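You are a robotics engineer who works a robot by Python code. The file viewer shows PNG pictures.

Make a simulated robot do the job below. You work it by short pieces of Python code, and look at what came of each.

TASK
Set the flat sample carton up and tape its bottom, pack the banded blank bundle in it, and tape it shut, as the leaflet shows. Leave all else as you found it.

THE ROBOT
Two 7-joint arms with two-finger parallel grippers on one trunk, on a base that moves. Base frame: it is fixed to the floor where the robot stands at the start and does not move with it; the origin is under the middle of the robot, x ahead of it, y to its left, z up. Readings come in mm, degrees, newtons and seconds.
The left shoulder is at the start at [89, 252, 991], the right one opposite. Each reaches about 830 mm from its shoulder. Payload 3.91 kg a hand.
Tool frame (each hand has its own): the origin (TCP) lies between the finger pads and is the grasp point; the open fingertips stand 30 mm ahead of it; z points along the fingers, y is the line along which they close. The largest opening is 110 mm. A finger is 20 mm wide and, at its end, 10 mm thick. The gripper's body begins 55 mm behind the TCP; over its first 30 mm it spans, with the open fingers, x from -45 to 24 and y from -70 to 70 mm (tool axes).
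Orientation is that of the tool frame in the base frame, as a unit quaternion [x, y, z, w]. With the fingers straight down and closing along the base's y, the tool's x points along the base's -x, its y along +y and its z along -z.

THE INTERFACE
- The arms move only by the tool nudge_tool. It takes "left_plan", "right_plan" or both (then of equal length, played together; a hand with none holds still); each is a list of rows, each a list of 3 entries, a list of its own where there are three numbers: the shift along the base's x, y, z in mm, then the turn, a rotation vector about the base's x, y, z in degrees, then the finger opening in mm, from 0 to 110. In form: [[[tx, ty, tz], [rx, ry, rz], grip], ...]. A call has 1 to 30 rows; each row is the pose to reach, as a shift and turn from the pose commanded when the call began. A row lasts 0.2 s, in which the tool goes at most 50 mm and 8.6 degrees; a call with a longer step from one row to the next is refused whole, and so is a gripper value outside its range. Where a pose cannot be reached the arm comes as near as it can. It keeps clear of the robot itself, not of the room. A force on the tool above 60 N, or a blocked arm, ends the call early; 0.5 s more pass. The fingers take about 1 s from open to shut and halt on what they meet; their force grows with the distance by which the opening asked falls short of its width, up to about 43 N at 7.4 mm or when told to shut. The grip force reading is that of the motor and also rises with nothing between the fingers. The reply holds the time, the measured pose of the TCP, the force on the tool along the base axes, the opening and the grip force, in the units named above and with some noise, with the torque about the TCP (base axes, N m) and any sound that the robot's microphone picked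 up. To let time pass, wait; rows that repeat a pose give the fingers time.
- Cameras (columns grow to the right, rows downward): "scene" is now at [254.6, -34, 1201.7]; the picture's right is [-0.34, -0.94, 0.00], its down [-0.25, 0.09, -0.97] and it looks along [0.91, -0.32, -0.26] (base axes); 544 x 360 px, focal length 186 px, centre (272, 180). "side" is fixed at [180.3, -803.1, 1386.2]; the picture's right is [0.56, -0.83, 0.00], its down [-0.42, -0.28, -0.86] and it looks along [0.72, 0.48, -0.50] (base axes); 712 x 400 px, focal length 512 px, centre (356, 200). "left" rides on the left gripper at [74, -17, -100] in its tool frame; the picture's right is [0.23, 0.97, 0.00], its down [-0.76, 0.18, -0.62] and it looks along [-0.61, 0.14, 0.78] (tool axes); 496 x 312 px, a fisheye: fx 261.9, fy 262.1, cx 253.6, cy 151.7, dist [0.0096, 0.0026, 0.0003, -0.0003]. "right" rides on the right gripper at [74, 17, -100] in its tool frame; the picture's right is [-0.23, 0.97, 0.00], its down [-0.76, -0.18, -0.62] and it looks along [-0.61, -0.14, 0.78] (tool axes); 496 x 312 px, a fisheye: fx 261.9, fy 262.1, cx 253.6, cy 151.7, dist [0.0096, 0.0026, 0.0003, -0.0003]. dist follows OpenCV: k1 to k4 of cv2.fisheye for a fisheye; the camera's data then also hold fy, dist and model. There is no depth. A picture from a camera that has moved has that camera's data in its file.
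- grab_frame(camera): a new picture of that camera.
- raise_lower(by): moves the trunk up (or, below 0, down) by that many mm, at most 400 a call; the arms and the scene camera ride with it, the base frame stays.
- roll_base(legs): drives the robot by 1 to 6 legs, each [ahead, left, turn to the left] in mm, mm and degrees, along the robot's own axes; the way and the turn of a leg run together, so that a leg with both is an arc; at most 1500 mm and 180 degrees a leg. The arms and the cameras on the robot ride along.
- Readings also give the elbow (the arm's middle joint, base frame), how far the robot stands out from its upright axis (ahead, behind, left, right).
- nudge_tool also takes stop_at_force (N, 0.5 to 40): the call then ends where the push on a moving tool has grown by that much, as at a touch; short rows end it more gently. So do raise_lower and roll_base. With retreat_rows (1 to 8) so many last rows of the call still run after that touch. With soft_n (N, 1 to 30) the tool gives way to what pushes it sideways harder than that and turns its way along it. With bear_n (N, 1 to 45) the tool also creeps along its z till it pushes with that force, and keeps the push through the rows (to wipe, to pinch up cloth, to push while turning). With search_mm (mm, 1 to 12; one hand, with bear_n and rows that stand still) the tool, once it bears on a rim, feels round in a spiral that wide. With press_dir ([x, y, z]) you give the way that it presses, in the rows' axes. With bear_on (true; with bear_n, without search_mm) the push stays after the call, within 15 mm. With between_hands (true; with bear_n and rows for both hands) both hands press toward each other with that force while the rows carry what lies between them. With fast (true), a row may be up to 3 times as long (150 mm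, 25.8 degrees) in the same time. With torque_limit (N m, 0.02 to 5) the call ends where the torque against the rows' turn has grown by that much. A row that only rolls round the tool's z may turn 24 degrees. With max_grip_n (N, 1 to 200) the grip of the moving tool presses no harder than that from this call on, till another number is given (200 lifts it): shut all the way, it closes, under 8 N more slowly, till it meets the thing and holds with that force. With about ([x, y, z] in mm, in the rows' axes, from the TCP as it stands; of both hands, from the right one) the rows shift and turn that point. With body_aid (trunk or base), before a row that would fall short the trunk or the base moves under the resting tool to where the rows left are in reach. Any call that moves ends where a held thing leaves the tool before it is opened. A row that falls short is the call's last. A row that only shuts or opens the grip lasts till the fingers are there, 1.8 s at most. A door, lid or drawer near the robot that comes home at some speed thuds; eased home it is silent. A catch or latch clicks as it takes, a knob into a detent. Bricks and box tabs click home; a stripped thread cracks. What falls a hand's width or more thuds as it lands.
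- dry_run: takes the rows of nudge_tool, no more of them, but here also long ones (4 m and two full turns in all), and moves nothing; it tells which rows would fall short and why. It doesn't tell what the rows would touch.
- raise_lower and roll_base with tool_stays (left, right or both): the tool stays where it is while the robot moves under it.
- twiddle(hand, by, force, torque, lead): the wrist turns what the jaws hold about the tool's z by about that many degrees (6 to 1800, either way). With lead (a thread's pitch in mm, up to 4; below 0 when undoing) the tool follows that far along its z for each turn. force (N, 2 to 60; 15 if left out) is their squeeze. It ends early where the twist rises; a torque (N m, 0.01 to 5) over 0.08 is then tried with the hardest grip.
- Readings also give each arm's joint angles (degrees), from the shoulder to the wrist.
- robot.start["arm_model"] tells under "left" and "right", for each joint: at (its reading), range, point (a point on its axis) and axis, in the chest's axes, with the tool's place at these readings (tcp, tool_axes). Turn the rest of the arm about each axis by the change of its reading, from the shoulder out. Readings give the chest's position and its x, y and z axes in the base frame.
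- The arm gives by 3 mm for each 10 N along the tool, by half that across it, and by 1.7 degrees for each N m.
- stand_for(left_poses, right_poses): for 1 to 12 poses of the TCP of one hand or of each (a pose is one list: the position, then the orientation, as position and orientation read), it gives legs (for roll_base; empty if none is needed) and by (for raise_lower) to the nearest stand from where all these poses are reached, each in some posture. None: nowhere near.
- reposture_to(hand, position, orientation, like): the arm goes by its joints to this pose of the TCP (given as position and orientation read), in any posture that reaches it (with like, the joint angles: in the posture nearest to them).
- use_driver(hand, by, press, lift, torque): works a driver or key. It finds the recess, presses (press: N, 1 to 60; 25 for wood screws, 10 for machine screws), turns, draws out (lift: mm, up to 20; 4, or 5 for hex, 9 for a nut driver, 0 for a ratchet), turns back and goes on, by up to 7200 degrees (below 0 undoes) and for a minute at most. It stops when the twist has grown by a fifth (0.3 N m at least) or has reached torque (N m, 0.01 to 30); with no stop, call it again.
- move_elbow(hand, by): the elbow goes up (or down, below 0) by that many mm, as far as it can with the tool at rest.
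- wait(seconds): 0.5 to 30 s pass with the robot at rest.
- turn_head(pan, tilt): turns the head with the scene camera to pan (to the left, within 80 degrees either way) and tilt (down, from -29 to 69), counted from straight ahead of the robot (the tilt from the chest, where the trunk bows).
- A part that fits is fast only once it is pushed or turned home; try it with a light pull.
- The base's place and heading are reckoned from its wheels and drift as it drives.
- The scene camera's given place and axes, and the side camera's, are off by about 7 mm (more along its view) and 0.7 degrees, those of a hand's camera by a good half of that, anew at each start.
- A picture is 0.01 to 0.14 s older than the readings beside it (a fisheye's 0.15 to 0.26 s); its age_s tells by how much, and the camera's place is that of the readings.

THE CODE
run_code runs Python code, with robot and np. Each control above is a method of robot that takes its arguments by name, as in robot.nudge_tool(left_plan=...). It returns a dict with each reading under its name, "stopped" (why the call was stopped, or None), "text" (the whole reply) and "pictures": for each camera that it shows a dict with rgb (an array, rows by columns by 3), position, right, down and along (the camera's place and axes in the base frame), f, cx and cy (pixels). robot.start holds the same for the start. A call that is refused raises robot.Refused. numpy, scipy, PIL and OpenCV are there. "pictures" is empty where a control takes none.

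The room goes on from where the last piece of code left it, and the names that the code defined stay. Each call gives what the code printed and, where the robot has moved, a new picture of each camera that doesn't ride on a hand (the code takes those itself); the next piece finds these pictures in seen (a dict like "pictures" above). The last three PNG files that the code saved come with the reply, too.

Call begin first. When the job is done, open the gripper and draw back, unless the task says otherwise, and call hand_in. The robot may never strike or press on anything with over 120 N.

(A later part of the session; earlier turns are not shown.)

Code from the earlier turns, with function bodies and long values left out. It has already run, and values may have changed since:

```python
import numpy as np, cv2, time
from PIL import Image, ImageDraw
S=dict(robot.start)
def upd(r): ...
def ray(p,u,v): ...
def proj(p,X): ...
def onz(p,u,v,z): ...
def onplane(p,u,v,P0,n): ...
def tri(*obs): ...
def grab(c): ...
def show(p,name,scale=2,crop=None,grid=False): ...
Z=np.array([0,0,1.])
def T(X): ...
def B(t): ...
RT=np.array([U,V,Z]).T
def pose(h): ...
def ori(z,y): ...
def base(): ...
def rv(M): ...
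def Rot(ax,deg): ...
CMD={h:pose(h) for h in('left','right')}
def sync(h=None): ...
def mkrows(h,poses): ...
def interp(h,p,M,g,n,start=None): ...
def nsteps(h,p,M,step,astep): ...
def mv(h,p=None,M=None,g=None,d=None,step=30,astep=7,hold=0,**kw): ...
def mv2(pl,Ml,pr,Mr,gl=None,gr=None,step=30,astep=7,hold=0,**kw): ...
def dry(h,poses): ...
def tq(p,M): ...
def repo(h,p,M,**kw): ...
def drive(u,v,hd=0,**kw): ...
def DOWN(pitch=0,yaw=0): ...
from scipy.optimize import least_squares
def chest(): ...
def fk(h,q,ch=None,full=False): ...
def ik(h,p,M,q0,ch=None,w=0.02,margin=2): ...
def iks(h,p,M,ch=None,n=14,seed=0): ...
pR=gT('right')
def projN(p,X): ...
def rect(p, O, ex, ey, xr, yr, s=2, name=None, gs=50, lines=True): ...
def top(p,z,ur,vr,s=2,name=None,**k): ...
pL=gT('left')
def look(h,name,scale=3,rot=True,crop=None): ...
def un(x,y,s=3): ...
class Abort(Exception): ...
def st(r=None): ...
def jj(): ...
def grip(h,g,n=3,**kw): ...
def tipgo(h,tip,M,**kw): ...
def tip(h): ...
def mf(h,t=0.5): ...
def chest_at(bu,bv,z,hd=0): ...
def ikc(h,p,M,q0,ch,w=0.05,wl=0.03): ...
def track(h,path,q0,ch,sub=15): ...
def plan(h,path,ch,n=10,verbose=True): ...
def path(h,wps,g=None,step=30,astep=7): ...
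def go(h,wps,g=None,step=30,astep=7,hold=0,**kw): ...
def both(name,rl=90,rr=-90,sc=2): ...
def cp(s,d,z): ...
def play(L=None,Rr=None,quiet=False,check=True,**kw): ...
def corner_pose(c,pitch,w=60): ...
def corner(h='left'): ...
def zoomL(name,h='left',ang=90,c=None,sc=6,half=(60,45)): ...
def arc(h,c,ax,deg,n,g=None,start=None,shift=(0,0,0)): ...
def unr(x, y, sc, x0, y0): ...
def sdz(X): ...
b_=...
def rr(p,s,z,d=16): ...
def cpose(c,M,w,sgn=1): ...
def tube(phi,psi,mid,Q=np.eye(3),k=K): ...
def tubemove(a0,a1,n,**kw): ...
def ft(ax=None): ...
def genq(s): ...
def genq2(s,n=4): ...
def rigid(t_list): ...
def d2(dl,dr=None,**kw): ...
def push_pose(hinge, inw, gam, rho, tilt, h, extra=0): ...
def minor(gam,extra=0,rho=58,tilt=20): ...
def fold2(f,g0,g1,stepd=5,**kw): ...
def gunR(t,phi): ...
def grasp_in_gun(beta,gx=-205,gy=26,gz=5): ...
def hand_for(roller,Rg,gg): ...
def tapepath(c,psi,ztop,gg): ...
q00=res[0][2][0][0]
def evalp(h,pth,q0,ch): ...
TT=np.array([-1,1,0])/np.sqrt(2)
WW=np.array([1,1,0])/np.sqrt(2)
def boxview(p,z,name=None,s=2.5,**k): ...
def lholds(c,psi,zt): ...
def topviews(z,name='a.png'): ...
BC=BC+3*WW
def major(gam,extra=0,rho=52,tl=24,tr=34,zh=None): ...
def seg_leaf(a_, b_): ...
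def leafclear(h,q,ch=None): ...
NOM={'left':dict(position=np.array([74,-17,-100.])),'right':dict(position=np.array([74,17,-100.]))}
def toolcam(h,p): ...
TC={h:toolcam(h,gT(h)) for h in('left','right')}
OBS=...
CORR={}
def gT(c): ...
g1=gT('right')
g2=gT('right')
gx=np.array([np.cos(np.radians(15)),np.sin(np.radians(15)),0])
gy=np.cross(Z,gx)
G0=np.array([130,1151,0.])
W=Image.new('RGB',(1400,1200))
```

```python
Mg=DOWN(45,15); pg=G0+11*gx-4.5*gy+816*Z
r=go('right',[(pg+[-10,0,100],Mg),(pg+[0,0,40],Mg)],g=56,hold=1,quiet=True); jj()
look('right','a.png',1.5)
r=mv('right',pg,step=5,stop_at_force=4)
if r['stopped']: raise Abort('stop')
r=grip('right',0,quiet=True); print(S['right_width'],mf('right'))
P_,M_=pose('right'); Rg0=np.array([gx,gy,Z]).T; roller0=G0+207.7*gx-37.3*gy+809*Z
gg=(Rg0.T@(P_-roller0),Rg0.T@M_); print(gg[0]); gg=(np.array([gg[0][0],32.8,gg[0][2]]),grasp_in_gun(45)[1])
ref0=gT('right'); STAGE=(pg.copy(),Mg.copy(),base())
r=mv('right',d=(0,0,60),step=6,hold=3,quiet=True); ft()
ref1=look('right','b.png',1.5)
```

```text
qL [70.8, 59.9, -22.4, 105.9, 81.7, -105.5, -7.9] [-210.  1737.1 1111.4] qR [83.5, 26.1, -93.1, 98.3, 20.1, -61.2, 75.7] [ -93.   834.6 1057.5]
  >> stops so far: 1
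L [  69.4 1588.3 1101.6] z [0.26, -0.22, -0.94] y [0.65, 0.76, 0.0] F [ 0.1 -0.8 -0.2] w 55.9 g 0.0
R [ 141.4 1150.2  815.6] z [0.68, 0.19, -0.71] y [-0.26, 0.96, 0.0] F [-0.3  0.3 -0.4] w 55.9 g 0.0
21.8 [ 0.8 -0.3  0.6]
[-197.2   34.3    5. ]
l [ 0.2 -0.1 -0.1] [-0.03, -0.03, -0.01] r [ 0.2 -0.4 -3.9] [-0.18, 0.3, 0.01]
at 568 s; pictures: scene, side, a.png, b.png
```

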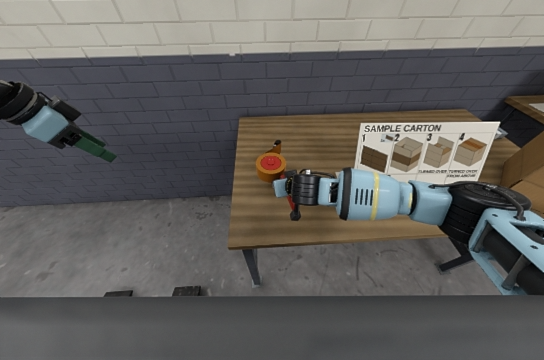

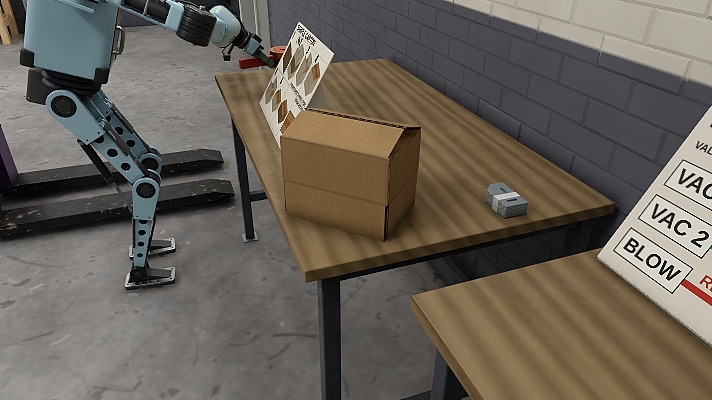

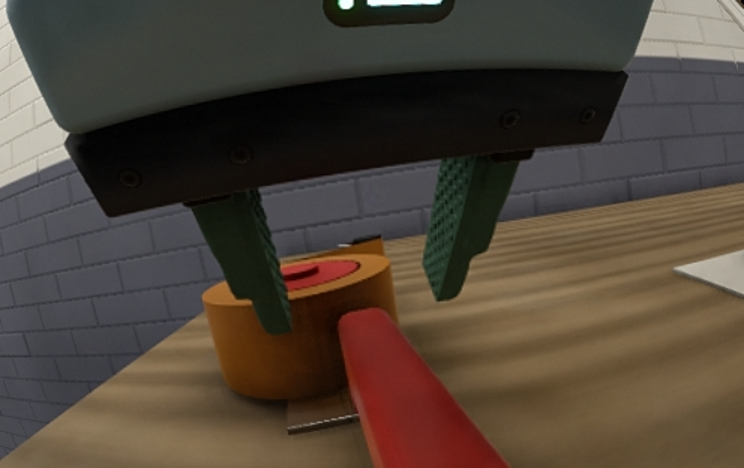

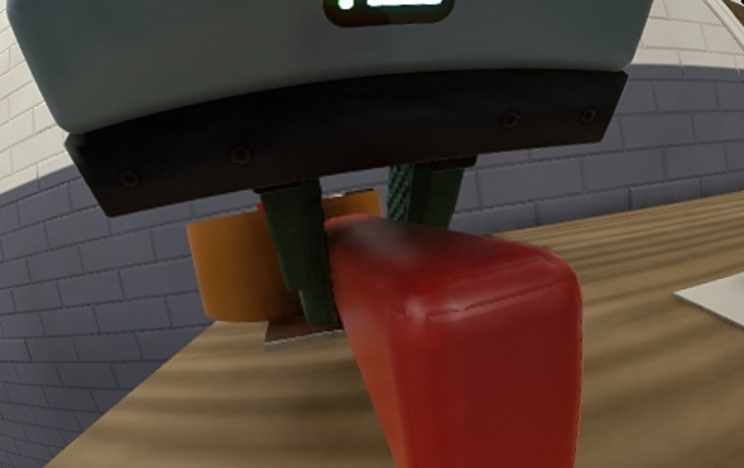

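```python
gg=(np.array([-197.,32.8,6.5]),gg[1])
def redstat(p):
    a_=p['rgb'].astype(int); m=(a_[...,0]>1.9*a_[...,1])&(a_[...,0]>1.9*a_[...,2])&(a_[...,0]>50)&(a_[...,1]<1.5*a_[...,2]+12); m[:,:90]=0; m[:,300:]=0; m[150:]=0
    rows=[(np.where(m[y])[0].min(),np.where(m[y])[0].max()) if m[y].any() else (0,0) for y in (20,60,100)]; cols=[np.where(m[:,x])[0].max() if m[:,x].any() else 0 for x in (130,150)]
    return np.array(rows).ravel().tolist(),[int(c) for c in cols]
print(redstat(ref0),redstat(ref1))
r=mv('right',(110,1130,1130),DOWN(45,15),step=20,quiet=True); jj()
r=drive(-700,1150); r=drive(-700,305); st(); print(redstat(gT('right')))
bu,bv,_=base(); off=np.array([bu+390,bv-305,0])
tp=tapepath((160,192),45,969,gg)
o=evalp('right',tp,q00,chest_at(-390,305,chest()[0][2]))[2]
for x in o: print(np.round(x[0]),x[1])
QT=[x[0] for x in o]
```

```text
([110, 237, 108, 253, 107, 259], [144, 149]) ([111, 238, 109, 253, 108, 269], [143, 149])
qL [71.0, 59.9, -22.4, 105.9, 81.8, -105.6, -7.8] [-210.7 1737.2 1109.4] qR [110.3, 32.6, -77.7, 117.5, 54.3, -83.9, 68.3] [ -75.4  795.  1204.7]
base [-694.7 1151.8    0.6] None
base [-710.1  339.8    0.7] None
L [-233.9  731.1 1101.8] z [0.26, -0.22, -0.94] y [0.64, 0.77, -0.0] F [ 0.3  0.5 -0.5] w 55.9 g 0.1
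R [-185.7  274.2 1129.4] z [0.68, 0.2, -0.71] y [-0.28, 0.96, -0.0] F [ 0.5 -0.3 -4. ] w 21.8 g 43.3
([111, 238, 109, 253, 106, 269], [142, 148])
[114.  44. -90.  69. -65.  54. -24.] (np.float64(55.647612543056894), np.float64(4.931113750941774e-06))
[124.  46. -92.  80. -73.  55. -12.] (np.float64(46.17052879753453), np.float64(0.03793364479776161))
[128.  47. -94. 107. -97.  55.  17.] (np.float64(37.39181339441356), np.float64(0.0917402454202923))
[ 141.    2. -100.  130. -124.   94.   68.] (np.float64(13.552920723603677), np.float64(0.06796616064876287))
[ 133.   -7. -112.  129. -134.   95.   79.] (np.float64(14.557261164286786), np.float64(0.06070046578512597))
[ 131.   24. -106.  131. -130.   67.   69.] (np.float64(12.546039330898765), np.float64(0.06416600378017981))
at 581 s; pictures: scene, side
```

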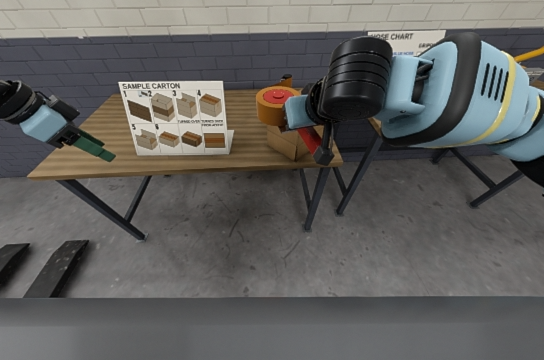

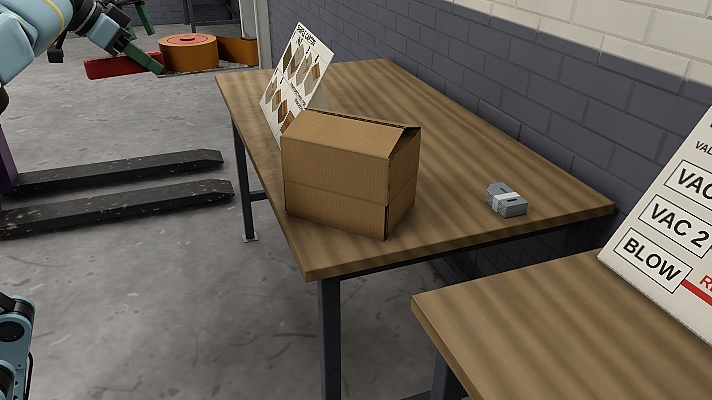

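```python
def gun_of(P,M):
    Rg=M@gg[1].T; return P-Rg@gg[0],Rg
def gun_now(): return gun_of(*pose('right'))
qa=np.array(S['right_joint angles']); qb=QT[2]
steps=[]
for t in (0.25,0.5,0.75,1.0):
    q=qa+(qb-qa)*t; P,M=fk('right',q); U_,_,Vt=np.linalg.svd(M); M=U_@Vt; steps.append((P,M,q)); print(t,P,gun_of(P,M)[0])
for P,M,q in steps:
    Pb,Qb=tq(P,M); r=upd(robot.reposture_to(hand='right',position=Pb,orientation=Qb,like=q.tolist())); sync('right'); print(r['stopped'],S['right_joint angles'])
print(redstat(gT('right'))); ft(); print(gun_now())
```

```text
0.25 [-133.8  312.2 1271.1] [ -21.3  407.4 1406. ]
0.5 [-188.6  347.7 1330.7] [-236.8  516.5 1426.3]
0.75 [-210.1  333.1 1253.3] [-292.7  487.5 1157. ]
1.0 [-139.4  201.  1178.6] [-134.3  204.3  978.8]
None [133.3, 35.5, -103.0, 115.0, 11.3, -46.0, 75.9]
None [120.4, 39.7, -87.3, 112.1, -23.1, -15.2, 44.4]
None [125.2, 43.2, -92.5, 109.3, -54.9, 18.3, 26.4]
None [127.6, 46.9, -91.5, 106.6, -96.8, 56.2, 17.1]
([111, 238, 110, 253, 109, 270], [143, 148])
l [-0.1  0.2  0.1] [-0.02, -0.0, 0.01] r [ 0.1  0.1 -4.3] [0.08, 0.12, 0.03]
(array([-134.8,  204.9,  979.4]), array([[ 0.1,  0.7, -0.7],
       [-0.1, -0.7, -0.7],
       [-1. ,  0.2,  0. ]]))
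at 589 s; pictures: scene, side
```

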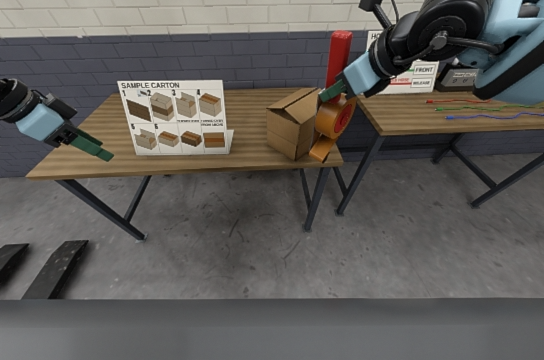

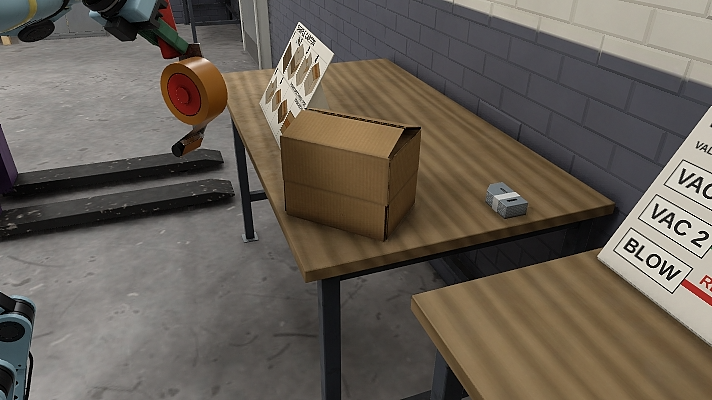

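```python
ro,Rg=gun_now()
M1=DOWN(30,-45)
r=go('left',[(ro+260*TT+120*Z,M1),(ro+85*TT+30*Z,M1)],g=110,hold=2,quiet=True); jj()
def gun_overlay(p,name=None,sc=4,half=(90,70),rot=0):
    ro,Rg=gun_now(); c=proj(p,ro); x0,y0=int(c[0]-half[0]),int(c[1]-half[1])
    im=Image.fromarray(p['rgb']).crop((x0,y0,x0+2*half[0],y0+2*half[1])).resize((2*half[0]*sc,2*half[1]*sc),Image.BICUBIC); d=ImageDraw.Draw(im)
    for ez in (-26,26):
        for th in np.linspace(0,2*np.pi,16,endpoint=False):
            x,y=(proj(p,ro+Rg@np.array([12*np.cos(th),12*np.sin(th),ez]))-[x0,y0])*sc; d.ellipse([x-1.5,y-1.5,x+1.5,y+1.5],fill=(0,255,255))
        x,y=(proj(p,ro+Rg@np.array([-12.7,24,ez]))-[x0,y0])*sc; d.ellipse([x-2,y-2,x+2,y+2],fill=(255,0,255))
    im=im.rotate(rot,expand=True)
    if name: im.save(name)
    return im
a_=gun_overlay(gT('left'),rot=180)
r=go('left',[(ro+100*TT+80*WW+30*Z,DOWN(30,-80)),(ro+85*WW+20*Z,DOWN(25,-125))],hold=2,quiet=True); jj()
b_=gun_overlay(gT('left'),rot=180)
c_=gun_overlay(gT('side'),sc=8,half=(45,35))
W=Image.new('RGB',(1440,1120)); W.paste(a_,(0,0)); W.paste(b_,(720,0)); W.paste(c_,(0,560)); W.paste(gun_overlay(gT('scene'),sc=8,half=(45,35)),(720,560)); W.save('a.png')
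```

```text
qL [87.3, 7.1, -66.7, 93.2, 52.0, -84.1, 29.4] [-357.6  609.5 1080.9] qR [125.9, 46.8, -90.7, 106.7, -98.0, 56.5, 17.3] [-420.6 -129.  1265.6]
Traceback (most recent call last):
  File "code90", line 16, in <module>
    r=go('left',[(ro+100*TT+80*WW+30*Z,DOWN(30,-80)),(ro+85*WW+20*Z,DOWN(25,-125))],hold=2,quiet=True); jj()
  File "code35", line 11, in go
    return play(**{('L' if h=='left' else 'Rr'):x},**kw)
  File "code39", line 11, in play
    if 'fall short' in t: raise Abort(t)
                          ^^^^^^^^^^^^^^
Abort: left hand would fall short: row 11, 12, 13, 14 (row 11: the arm is stretched; short by 18.0 mm and 7.0 degrees; no clear posture reaches the last pose from here; it does with the base 100.0 mm ahead and 0.0 to the left and the trunk moved by -150.0; with body_aid the robot looks for a place from which the rows are in reach)
at 593 s; pictures: scene, side
```

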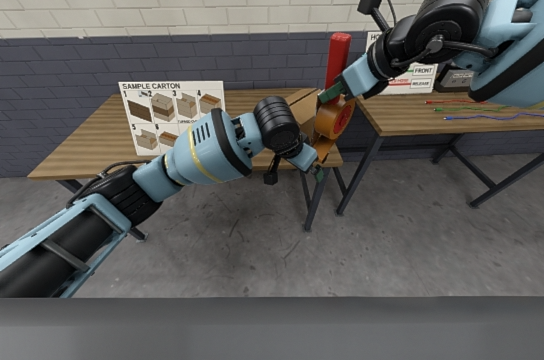

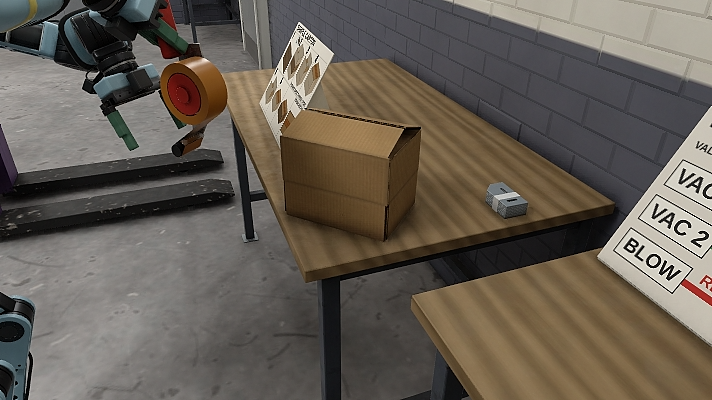

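```python
r=go('left',[(ro+110*TT+70*WW+30*Z,DOWN(30,-75))],hold=2,quiet=True)
b_=gun_overlay(gT('left'),rot=180)
c_=gun_overlay(gT('side'),sc=8,half=(45,35))
W=Image.new('RGB',(1440,1120)); W.paste(a_,(0,0)); W.paste(b_,(720,0)); W.paste(c_,(0,560)); W.paste(gun_overlay(gT('scene'),sc=8,half=(45,35)),(720,560)); W.save('a.png')
```

```text
at 595 s; pictures: scene, side, a.png
```

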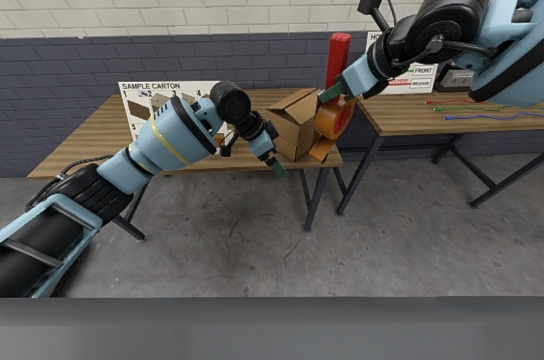

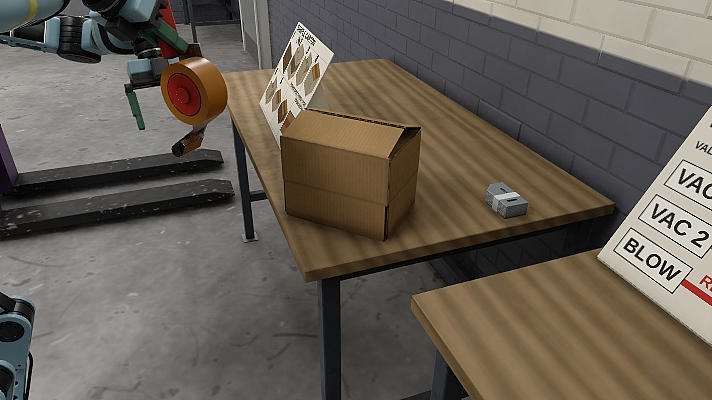

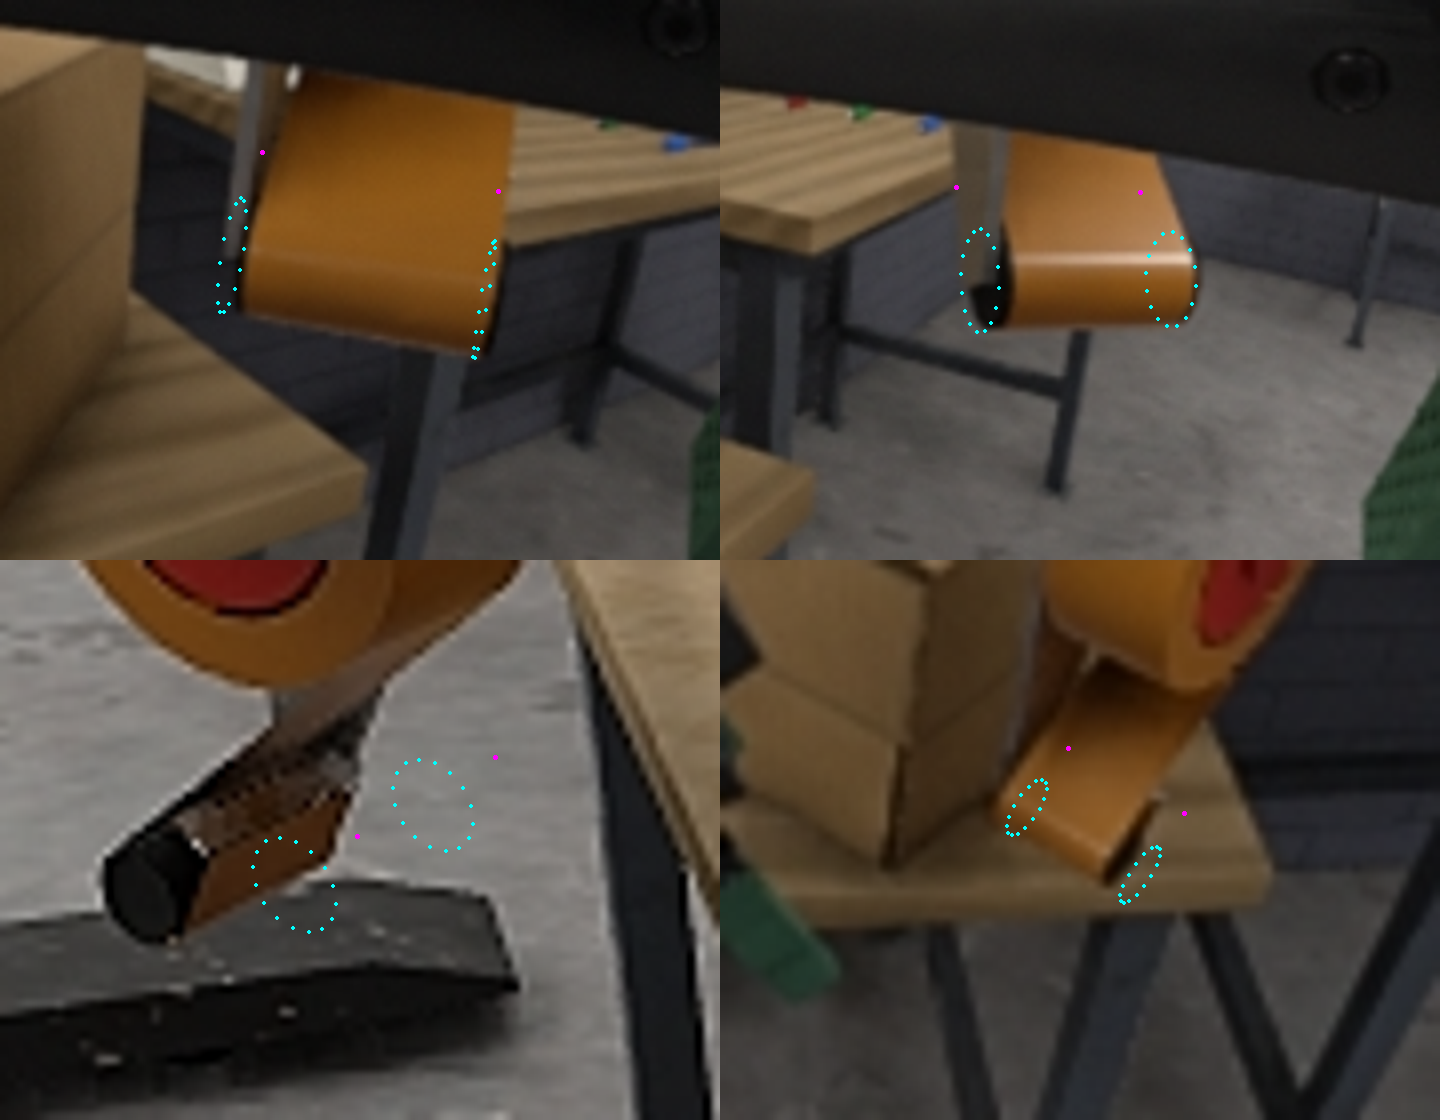

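```python
gg=(np.array([-197.,32.8,4.5]),gg[1])
def gunpose(ro,phi,t=None): return hand_for(ro,gunR(TT if t is None else t,phi),gg)
pR_,MR_=gunpose(ro+np.array([30,-50,80]),85)
r=mv2(ro+220*TT+140*Z,DOWN(20,-45),pR_,MR_,quiet=True)
r=drive(-395,300); st(); jj()
r=mv('left',BC+75*TT+1110*Z,DOWN(5,-45),hold=2,quiet=True); pl=gT('left')
s_=gT('scene'); sd_=gT('side')
W=Image.new('RGB',(1500,1100)); W.paste(boxview(pl,968),(0,0)); W.paste(boxview(pl,999),(750,0)); W.paste(boxview(s_,968),(0,550)); W.paste(boxview(sd_,968),(750,550)); W.save('a.png')
```

```text
base [-408.4  298.1    0.6] None
L [  13.5  321.  1119. ] z [0.24, -0.24, -0.94] y [0.71, 0.71, -0.0] F [0.2 0.3 0.3] w 110.2 g 0.0
R [ 206.3  101.9 1258.1] z [0.55, 0.45, -0.7] y [0.7, -0.7, 0.1] F [ 1.2  0.1 -4.6] w 21.8 g 43.5
qL [102.6, 20.4, -63.1, 115.3, 78.9, -100.9, 43.7] [ -45.5  644.6 1167.8] qR [129.3, 46.2, -84.2, 88.1, -81.5, 64.8, -1.7] [-119.9 -164.2 1280. ]
at 600 s; pictures: scene, side, a.png
```

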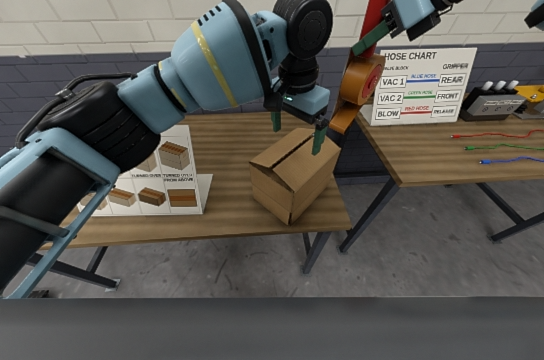

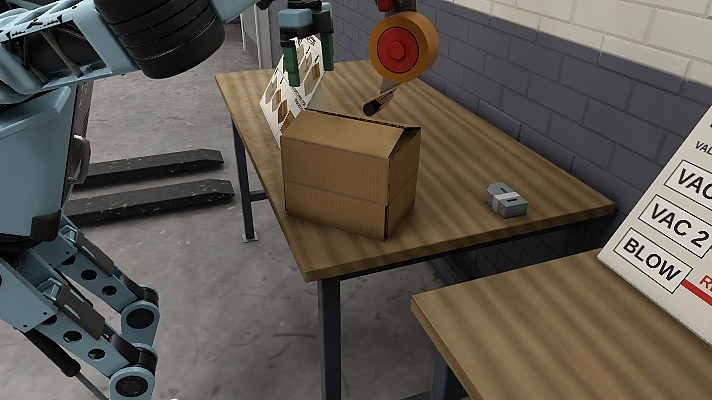

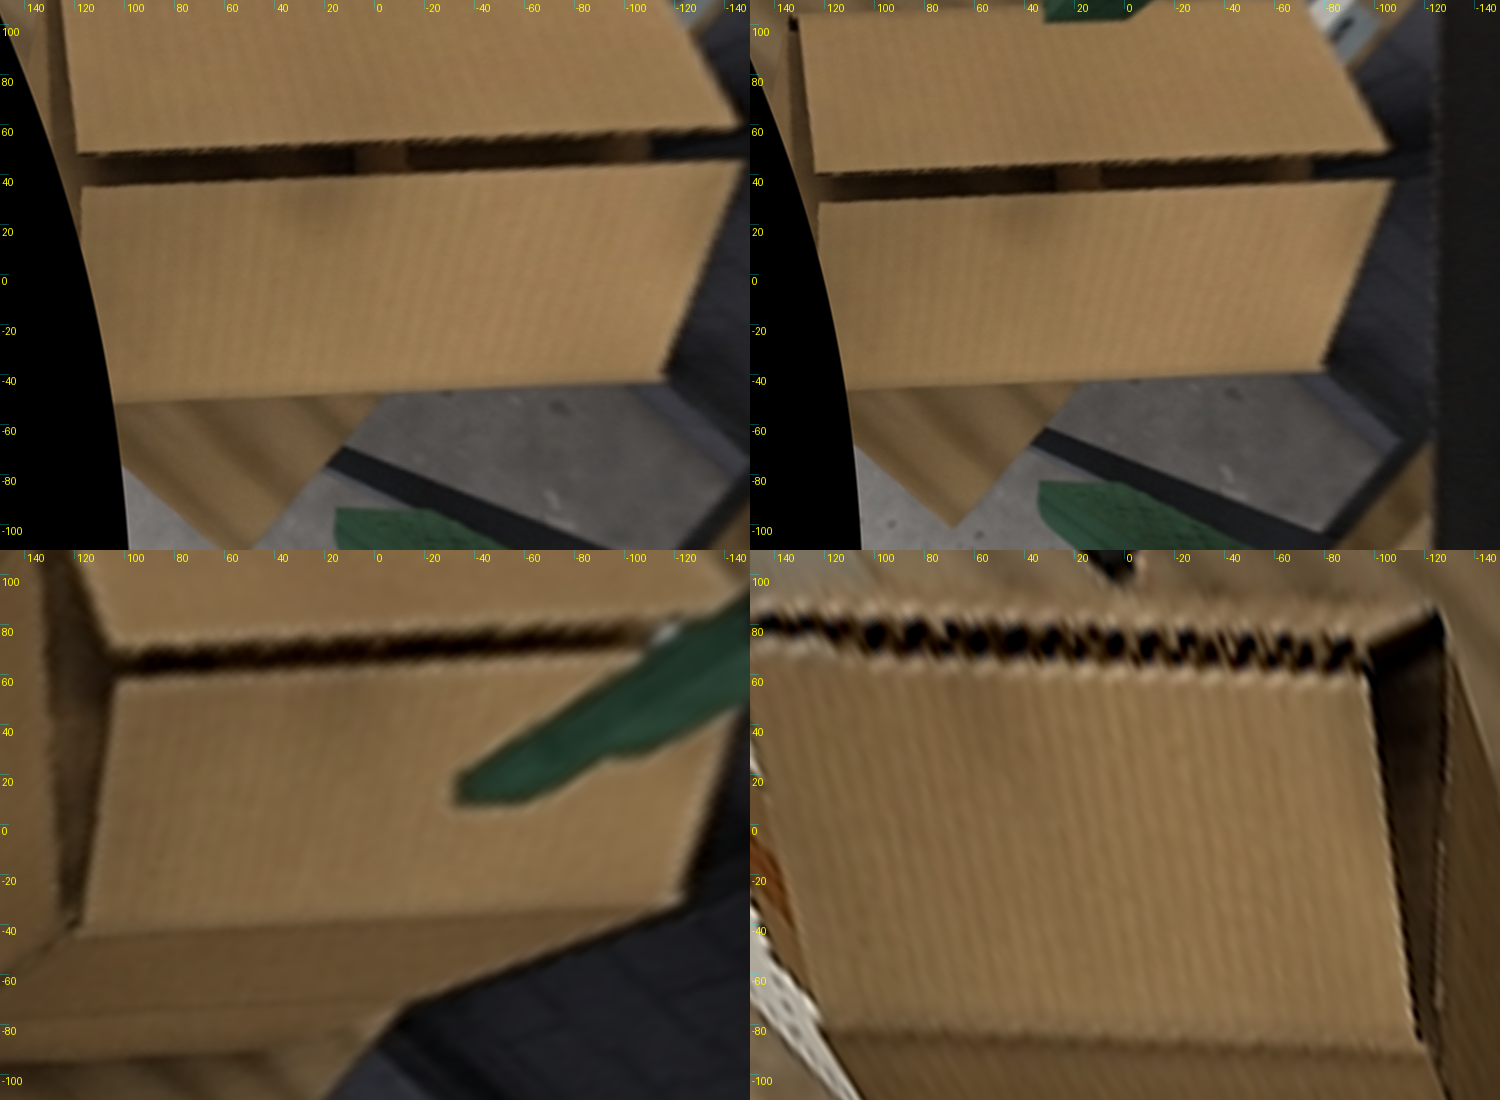

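```python
def rebase(ds,dw,dang):
    global BC,TT,WW
    BC=BC+ds*TT+dw*WW; Q=Rot(Z,dang); TT=Q@TT; WW=Q@WW; print('BC',BC,'psi',round(np.degrees(np.arctan2(TT[1],-TT[0])),2))
def psi_(): return np.degrees(np.arctan2(TT[1],-TT[0]))
rebase(7,39,2.24)
r=drive(-368,335,1.5)
r=mv('left',BC+110*TT+17*WW+1130*Z,DOWN(-3,-psi_()),hold=2,quiet=True); pl=gT('left')
W=Image.new('RGB',(1500,550)); W.paste(boxview(pl,967),(0,0)); W.paste(boxview(pl,999),(750,0)); W.save('a.png'); jj()
```

```text
BC [184.7 224.6   0. ] psi 42.76
base [-366.7  341.6    1.4] None
qL [117.5, 1.8, -77.4, 74.3, 95.0, -106.6, 30.1] [   1.   578.6 1246. ] qR [129.6, 46.2, -84.0, 88.1, -81.4, 65.0, -1.7] [ -75.6 -127.8 1281. ]
at 603 s; pictures: scene, side, a.png
```

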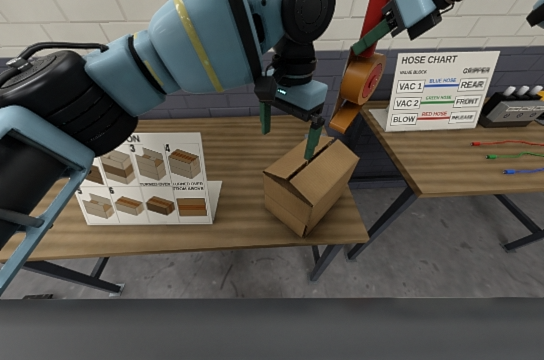

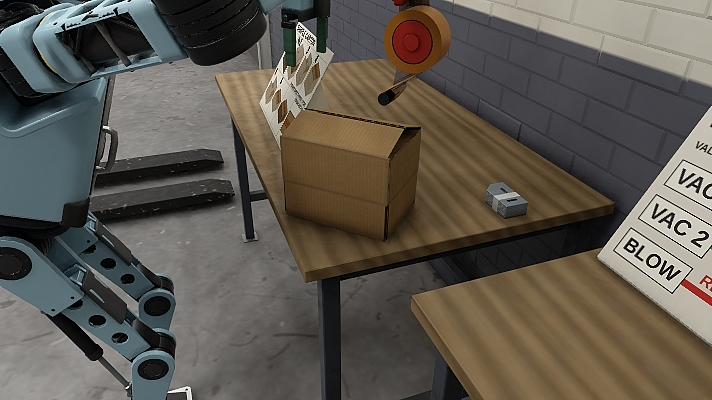

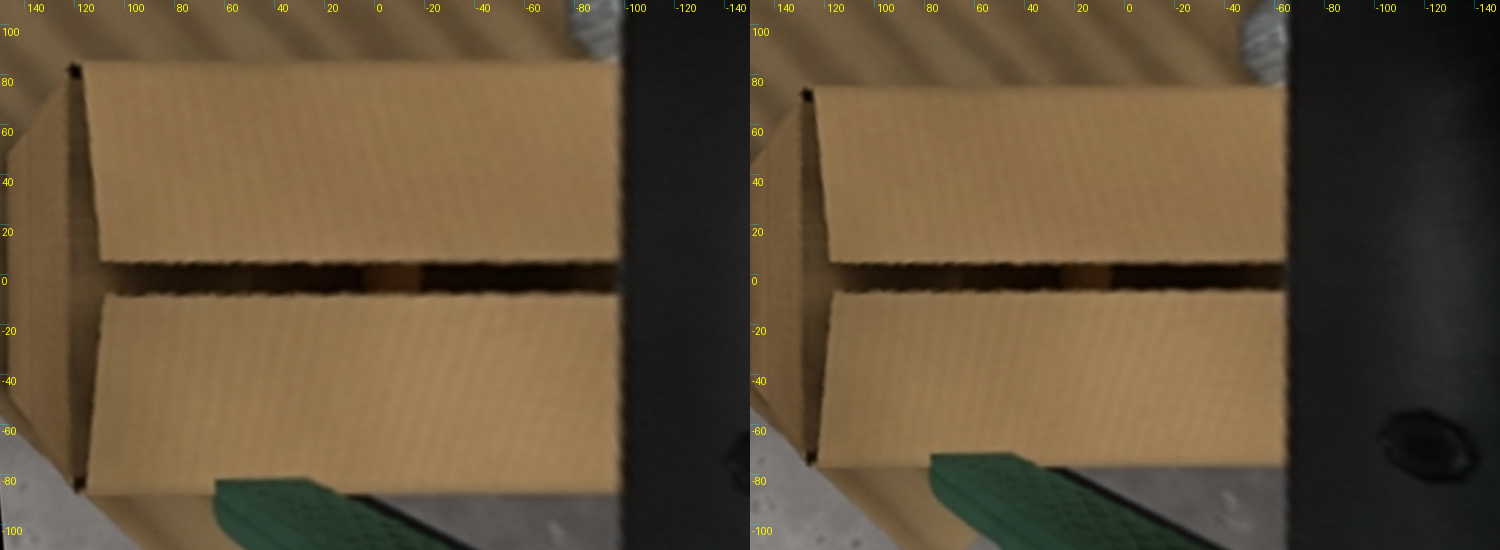

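```python
rebase(0.5,-1.5,0); ZT=969.
def sw(X): return np.array([(X-BC)@TT,(X-BC)@WW,X[2]])
def bp(s,w,z): return BC+s*TT+w*WW+z*Z
def Fb(h): F=RT.T@np.array(S[h+'_mean force']); return np.array([F@TT,F@WW,F[2]])
def fb(t=0.5):
    upd(robot.wait(seconds=t)); Tq=RT.T@np.array(S['right_torque']); print('L',Fb('left'),'R',Fb('right'),'Tq',np.round([Tq@TT,Tq@WW,Tq[2]],2).tolist(),'roller',sw(gun_now()[0]),'w',S['right_width'])
M1=DOWN(35,-psi_())
r=tipgo('left',bp(35,0,1030),M1,g=60,hold=1,quiet=True)
r=tipgo('left',bp(35,0,982),M1,step=4,quiet=True); fb()
r=tipgo('left',bp(35,0,974),M1,step=2,quiet=True); fb(); print(sw(tip('left')))
r=tipgo('left',bp(35,0,970),M1,step=2,quiet=True); fb(); print(sw(tip('left')))
r=go('right',[gunpose(bp(-160,0,1030),95),gunpose(bp(-160,0,925),97)],step=15,quiet=True); fb(); jj()
look('left','a.png',2)
```

```text
BC [183.4 223.9   0. ] psi 42.76
L [-0.4 -0.1  4.1] R [-0.  -0.1 -4.3] Tq [0.04, 0.17, -0.01] roller [ -85.6   -7.2 1059.5] w 21.8
L [0.5 0.3 5.4] R [ 0.2  0.1 -4.7] Tq [0.04, 0.12, -0.01] roller [ -85.7   -6.8 1059.7] w 21.8
[ 33.9  -1.8 975.9]
  off left [-0.6 -2.1  4.1] 0.5
L [-1.   0.   8.2] R [ 0.3  0.1 -4. ] Tq [0.01, 0.11, 0.02] roller [ -85.7   -6.9 1059.7] w 21.8
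[ 33.9  -1.9 974.3]
L [-0.6 -0.8  8. ] R [-0.  -0.1 -4. ] Tq [0.02, 0.0, 0.0] roller [-158.7   -0.4  924.7] w 21.8
qL [100.3, 11.3, -86.4, 96.5, 56.5, -66.4, 45.3] [  -1.7  634.  1144. ] qR [109.8, 40.4, -78.6, 57.3, -67.9, 63.3, -30.9] [ -40.5 -101.6 1201.1]
at 615 s; pictures: scene, side, a.png
```

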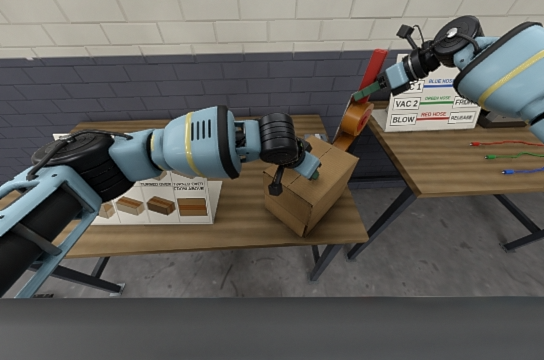

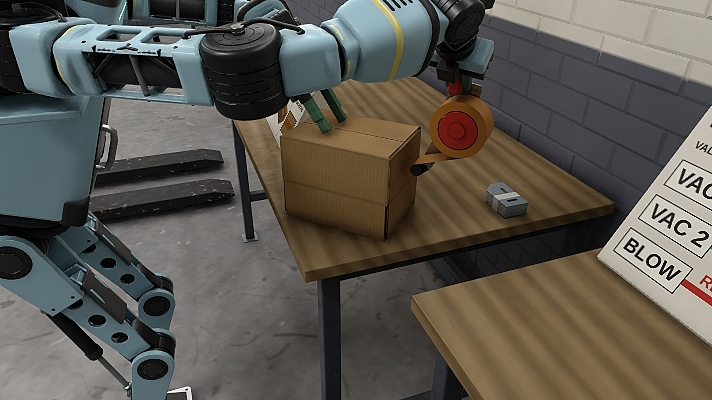

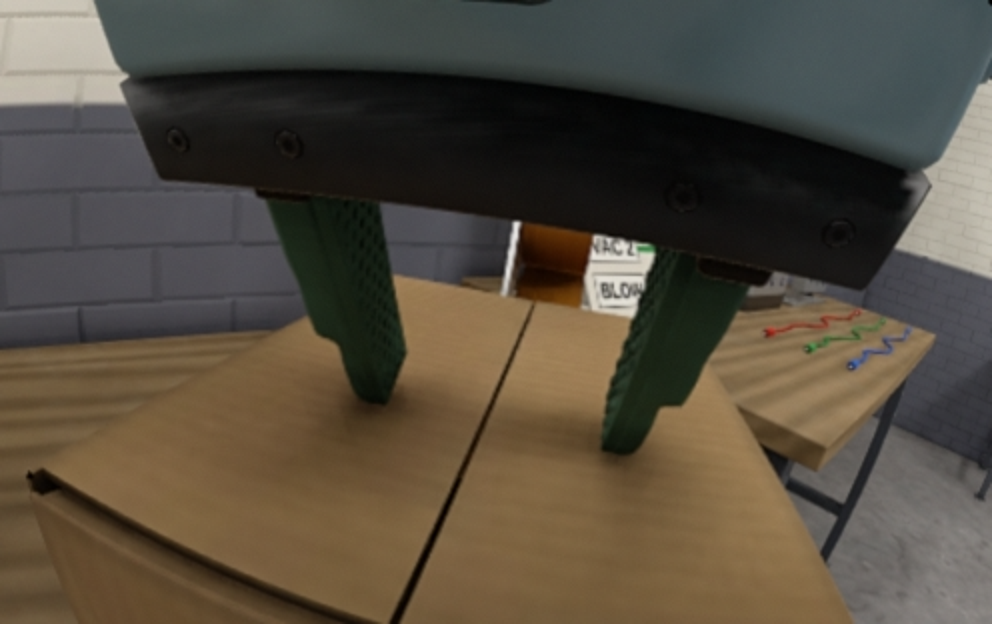

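```python
r=tipgo('left',bp(35,0,965.5),M1,step=1.5,quiet=True,check=False); fb()
PHI=97
def gmv(s,z,phi=None,w=0,**kw):
    global PHI,GC
    phi=PHI if phi is None else phi
    s0,w0,z0,p0=GC; step=kw.pop('step',3); astep=kw.pop('astep',2); hold=kw.pop('hold',0)
    n=max(1,int(np.ceil(np.hypot(s-s0,z-z0)/step)),int(np.ceil(abs(phi-p0)/astep)))
    x=[(*gunpose(bp(s0+(s-s0)*i/n,w0+(w-w0)*i/n,z0+(z-z0)*i/n),p0+(phi-p0)*i/n),0) for i in range(1,n+1)]
    r=play(Rr=x+[x[-1]]*hold,quiet=True,**kw); PHI=phi; GC=(s,w,z,phi)
    for l in r['text'].split('\n'):
        k=l.split(':')[0]
        if k not in robot.start and not l.startswith('at ') and not any(x_ in l for x_ in('joints allow','mean force','stops so far')): print('  >>',l)
    if r['stopped']:
        ro_,Rg_=gun_of(*CMD['right']); q=sw(ro_); GC=(q[0],q[1],q[2],np.degrees(np.arctan2(-Rg_[2,0],-Rg_[:,0]@TT))); PHI=GC[3]
    return r
GC=(-160,0,925,97)
gmv(-145,914); 
for s in (-138,-134,-131,-128,-125):
    gmv(s,914,step=1.5); print(s,end=' '); fb()
    if Fb('right')[0]<-4.5: break
def sidez(name,c=(410,160),half=(60,50),sc=7): show(gT('side'),name,sc,(c[0]-half[0],c[1]-half[1],c[0]+half[0],c[1]+half[1]))
sidez('a.png')
```

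```text
off left [-0.9 -2.1  8.4] 0.6
L [ 0.3  0.4 15. ] R [ 0.1 -0.3 -4.3] Tq [0.02, 0.05, -0.01] roller [-158.2   -1.3  924.6] w 21.8
-138 L [ 0.8  0.3 14.6] R [-1.2  0.1 -4. ] Tq [-0.0, -0.19, 0.01] roller [-138.8   -0.5  913.7] w 21.8
-134 L [ 1.3 -0.  15.2] R [-4.   0.2 -3.9] Tq [0.06, -0.65, 0.05] roller [-138.4   -1.6  913.4] w 21.8
-131 L [ 1.5 -0.1 14.3] R [-5.   0.2 -3.8] Tq [-0.05, -0.9, 0.02] roller [-136.1   -1.2  912.7] w 21.8
at 623 s; pictures: scene, side, a.png
```

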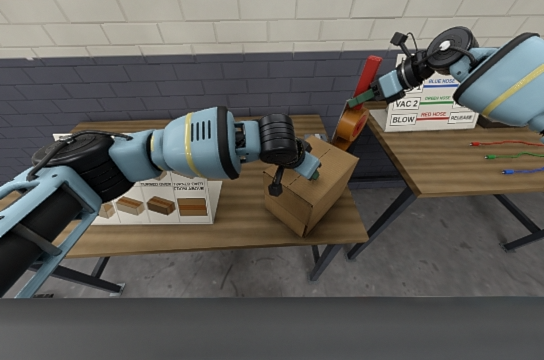

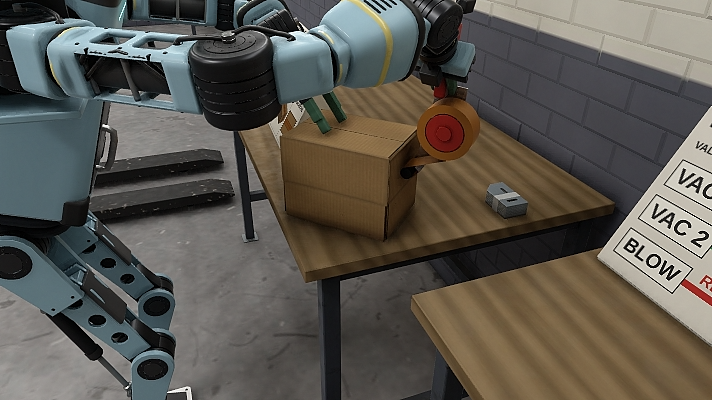

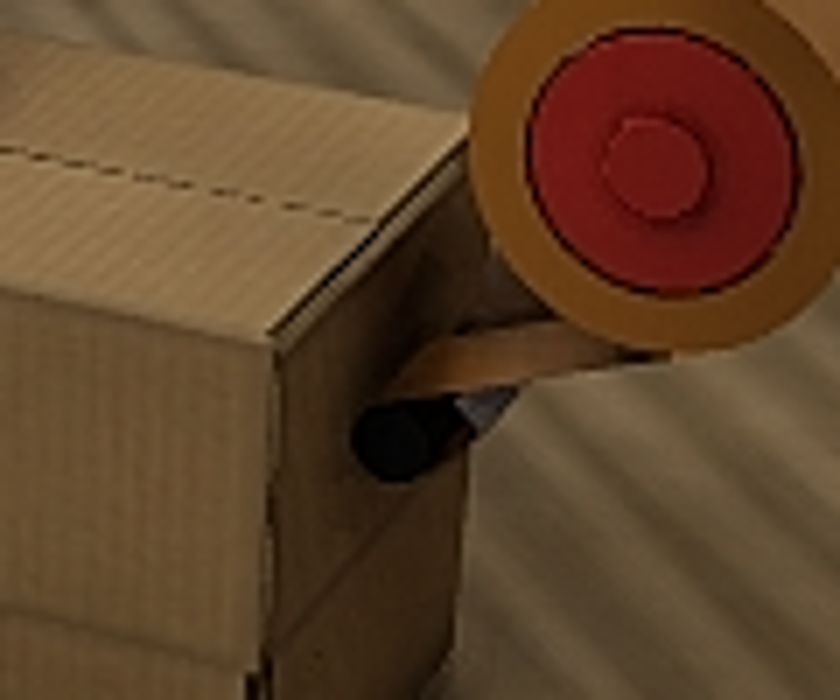

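```python
gmv(-131,926,step=2); fb()
gmv(-131,940,step=2); fb()
sidez('a.png')
```

```text
>> heard: rip
L [ 1.5  0.  14.9] R [-4.4  0.  -5.2] Tq [0.04, -0.89, 0.02] roller [-136.3   -2.   923.4] w 21.8
  >> heard: rip
L [ 1.4 -0.2 14.8] R [-4.3 -0.2 -4.9] Tq [0.05, -0.8, 0.04] roller [-136.1   -1.1  938.4] w 21.8
at 627 s; pictures: scene, side, a.png
```

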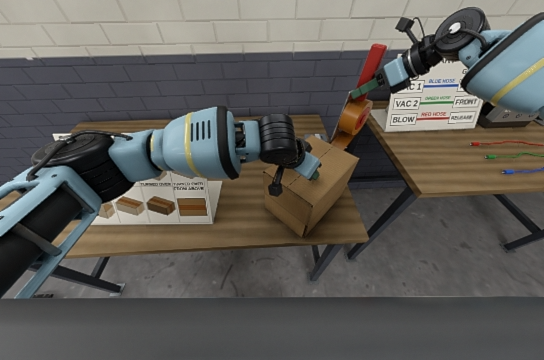

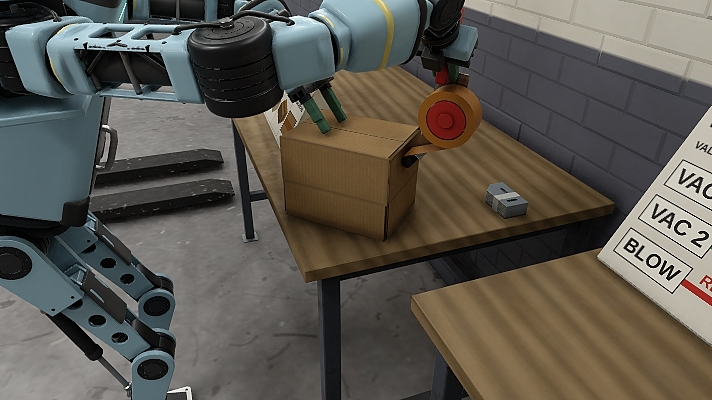

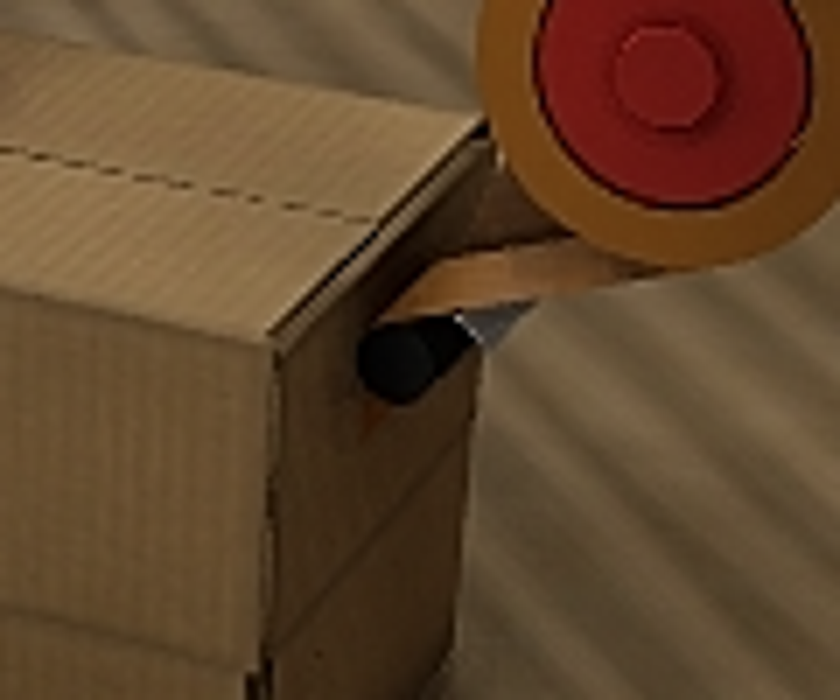

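```python
gmv(-131,960,step=2.5); fb()
gmv(-130,969,96,step=1.5); fb()
gmv(-127,975,95,step=1.5); fb()
gmv(-122,979,94,step=1.5); fb()
gmv(-114,980,92,step=1.5); fb()
sidez('a.png',c=(400,145))
```

```text
>> heard: rip
L [ 1.   0.2 15.3] R [-4.4  0.5 -4.2] Tq [0.04, -0.8, 0.06] roller [-137.3   -1.2  958.4] w 21.8
  >> heard: rip
L [-0.   0.5 15.1] R [-2.9  0.3 -0.7] Tq [0.03, -0.44, 0.02] roller [-133.7   -1.5  970.7] w 21.8
L [ 0.  -0.  14.6] R [-1.  -0.1 -3. ] Tq [0.01, -0.11, 0.02] roller [-126.    -0.4  974.1] w 21.8
L [ 0.4  0.3 14.4] R [ 0.4  0.  -4.2] Tq [0.05, 0.08, -0.02] roller [-121.9   -1.   979.9] w 21.8
L [ 0.1 -0.  14.5] R [-0.4 -0.  -4. ] Tq [0.02, 0.06, 0.02] roller [-113.6    1.4  980.6] w 21.8
at 638 s; pictures: scene, side, a.png
```

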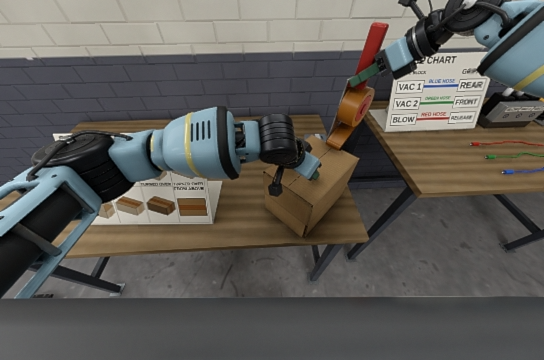

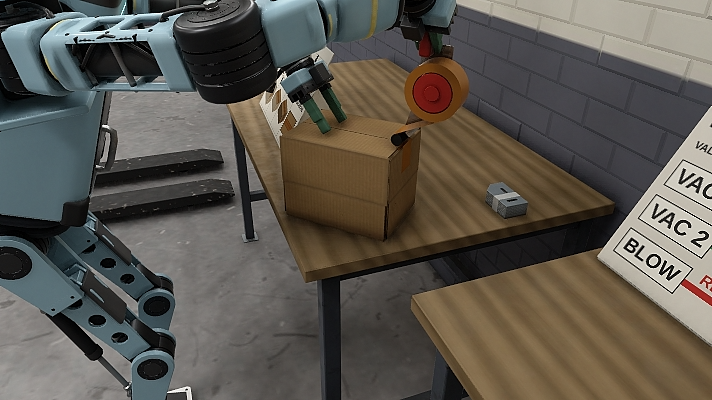

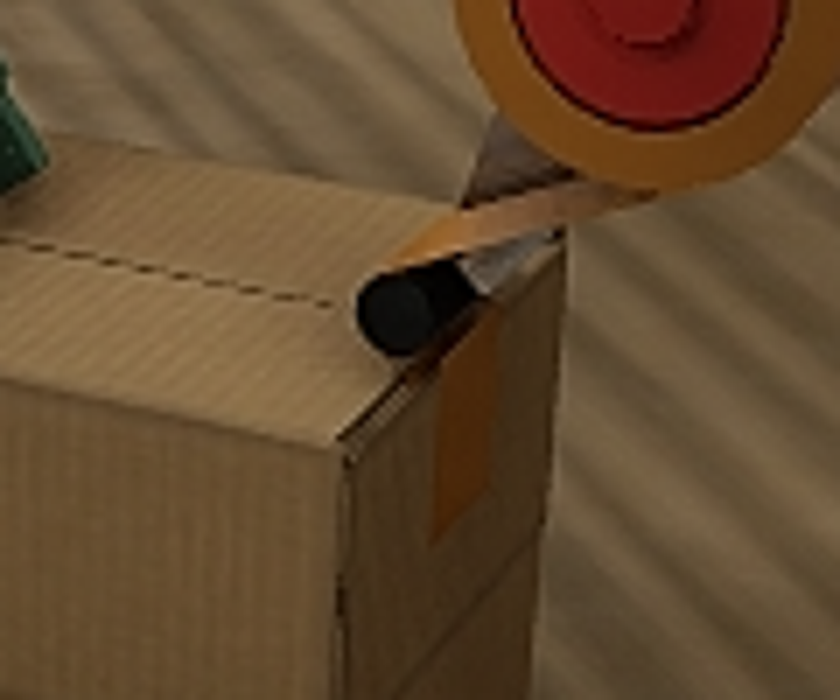

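```python
WT=4.15
def press_top(s,z,target=7,phi=None,zmin=None):
    for i in range(8):
        gmv(s,z,phi,step=1.5); upd(robot.wait(seconds=0.5)); n=Fb('right')[2]+WT; print('  z',round(z,1),'N',round(n,1))
        if n>target-1.5: break
        z-=1.5 if n>1 else 2
    return z
z=press_top(-114,978); fb()
gmv(-90,z,88,step=3); fb()
gmv(-60,z,85,step=3); fb()
sidez('a.png',c=(385,140)); look('left','b.png',2)
```

```text
z 978 N 0.2
  z 976 N 6.2
L [-0.6  0.6 15. ] R [-0.5  0.5  2.6] Tq [0.01, 0.2, -0.02] roller [-111.6   -0.4  977.4] w 21.8
  >> heard: rip
L [-1.1  0.1 13.9] R [-0.9  0.4  3. ] Tq [-0.0, 0.11, 0.03] roller [-87.8  -2.4 976.8] w 21.8
  >> heard: rip, rip
L [-0.8  0.3 14. ] R [-0.7 -0.3  3.7] Tq [0.06, 0.04, 0.0] roller [-60.3  -1.2 979.1] w 21.8
at 646 s; pictures: scene, side, a.png, b.png
```

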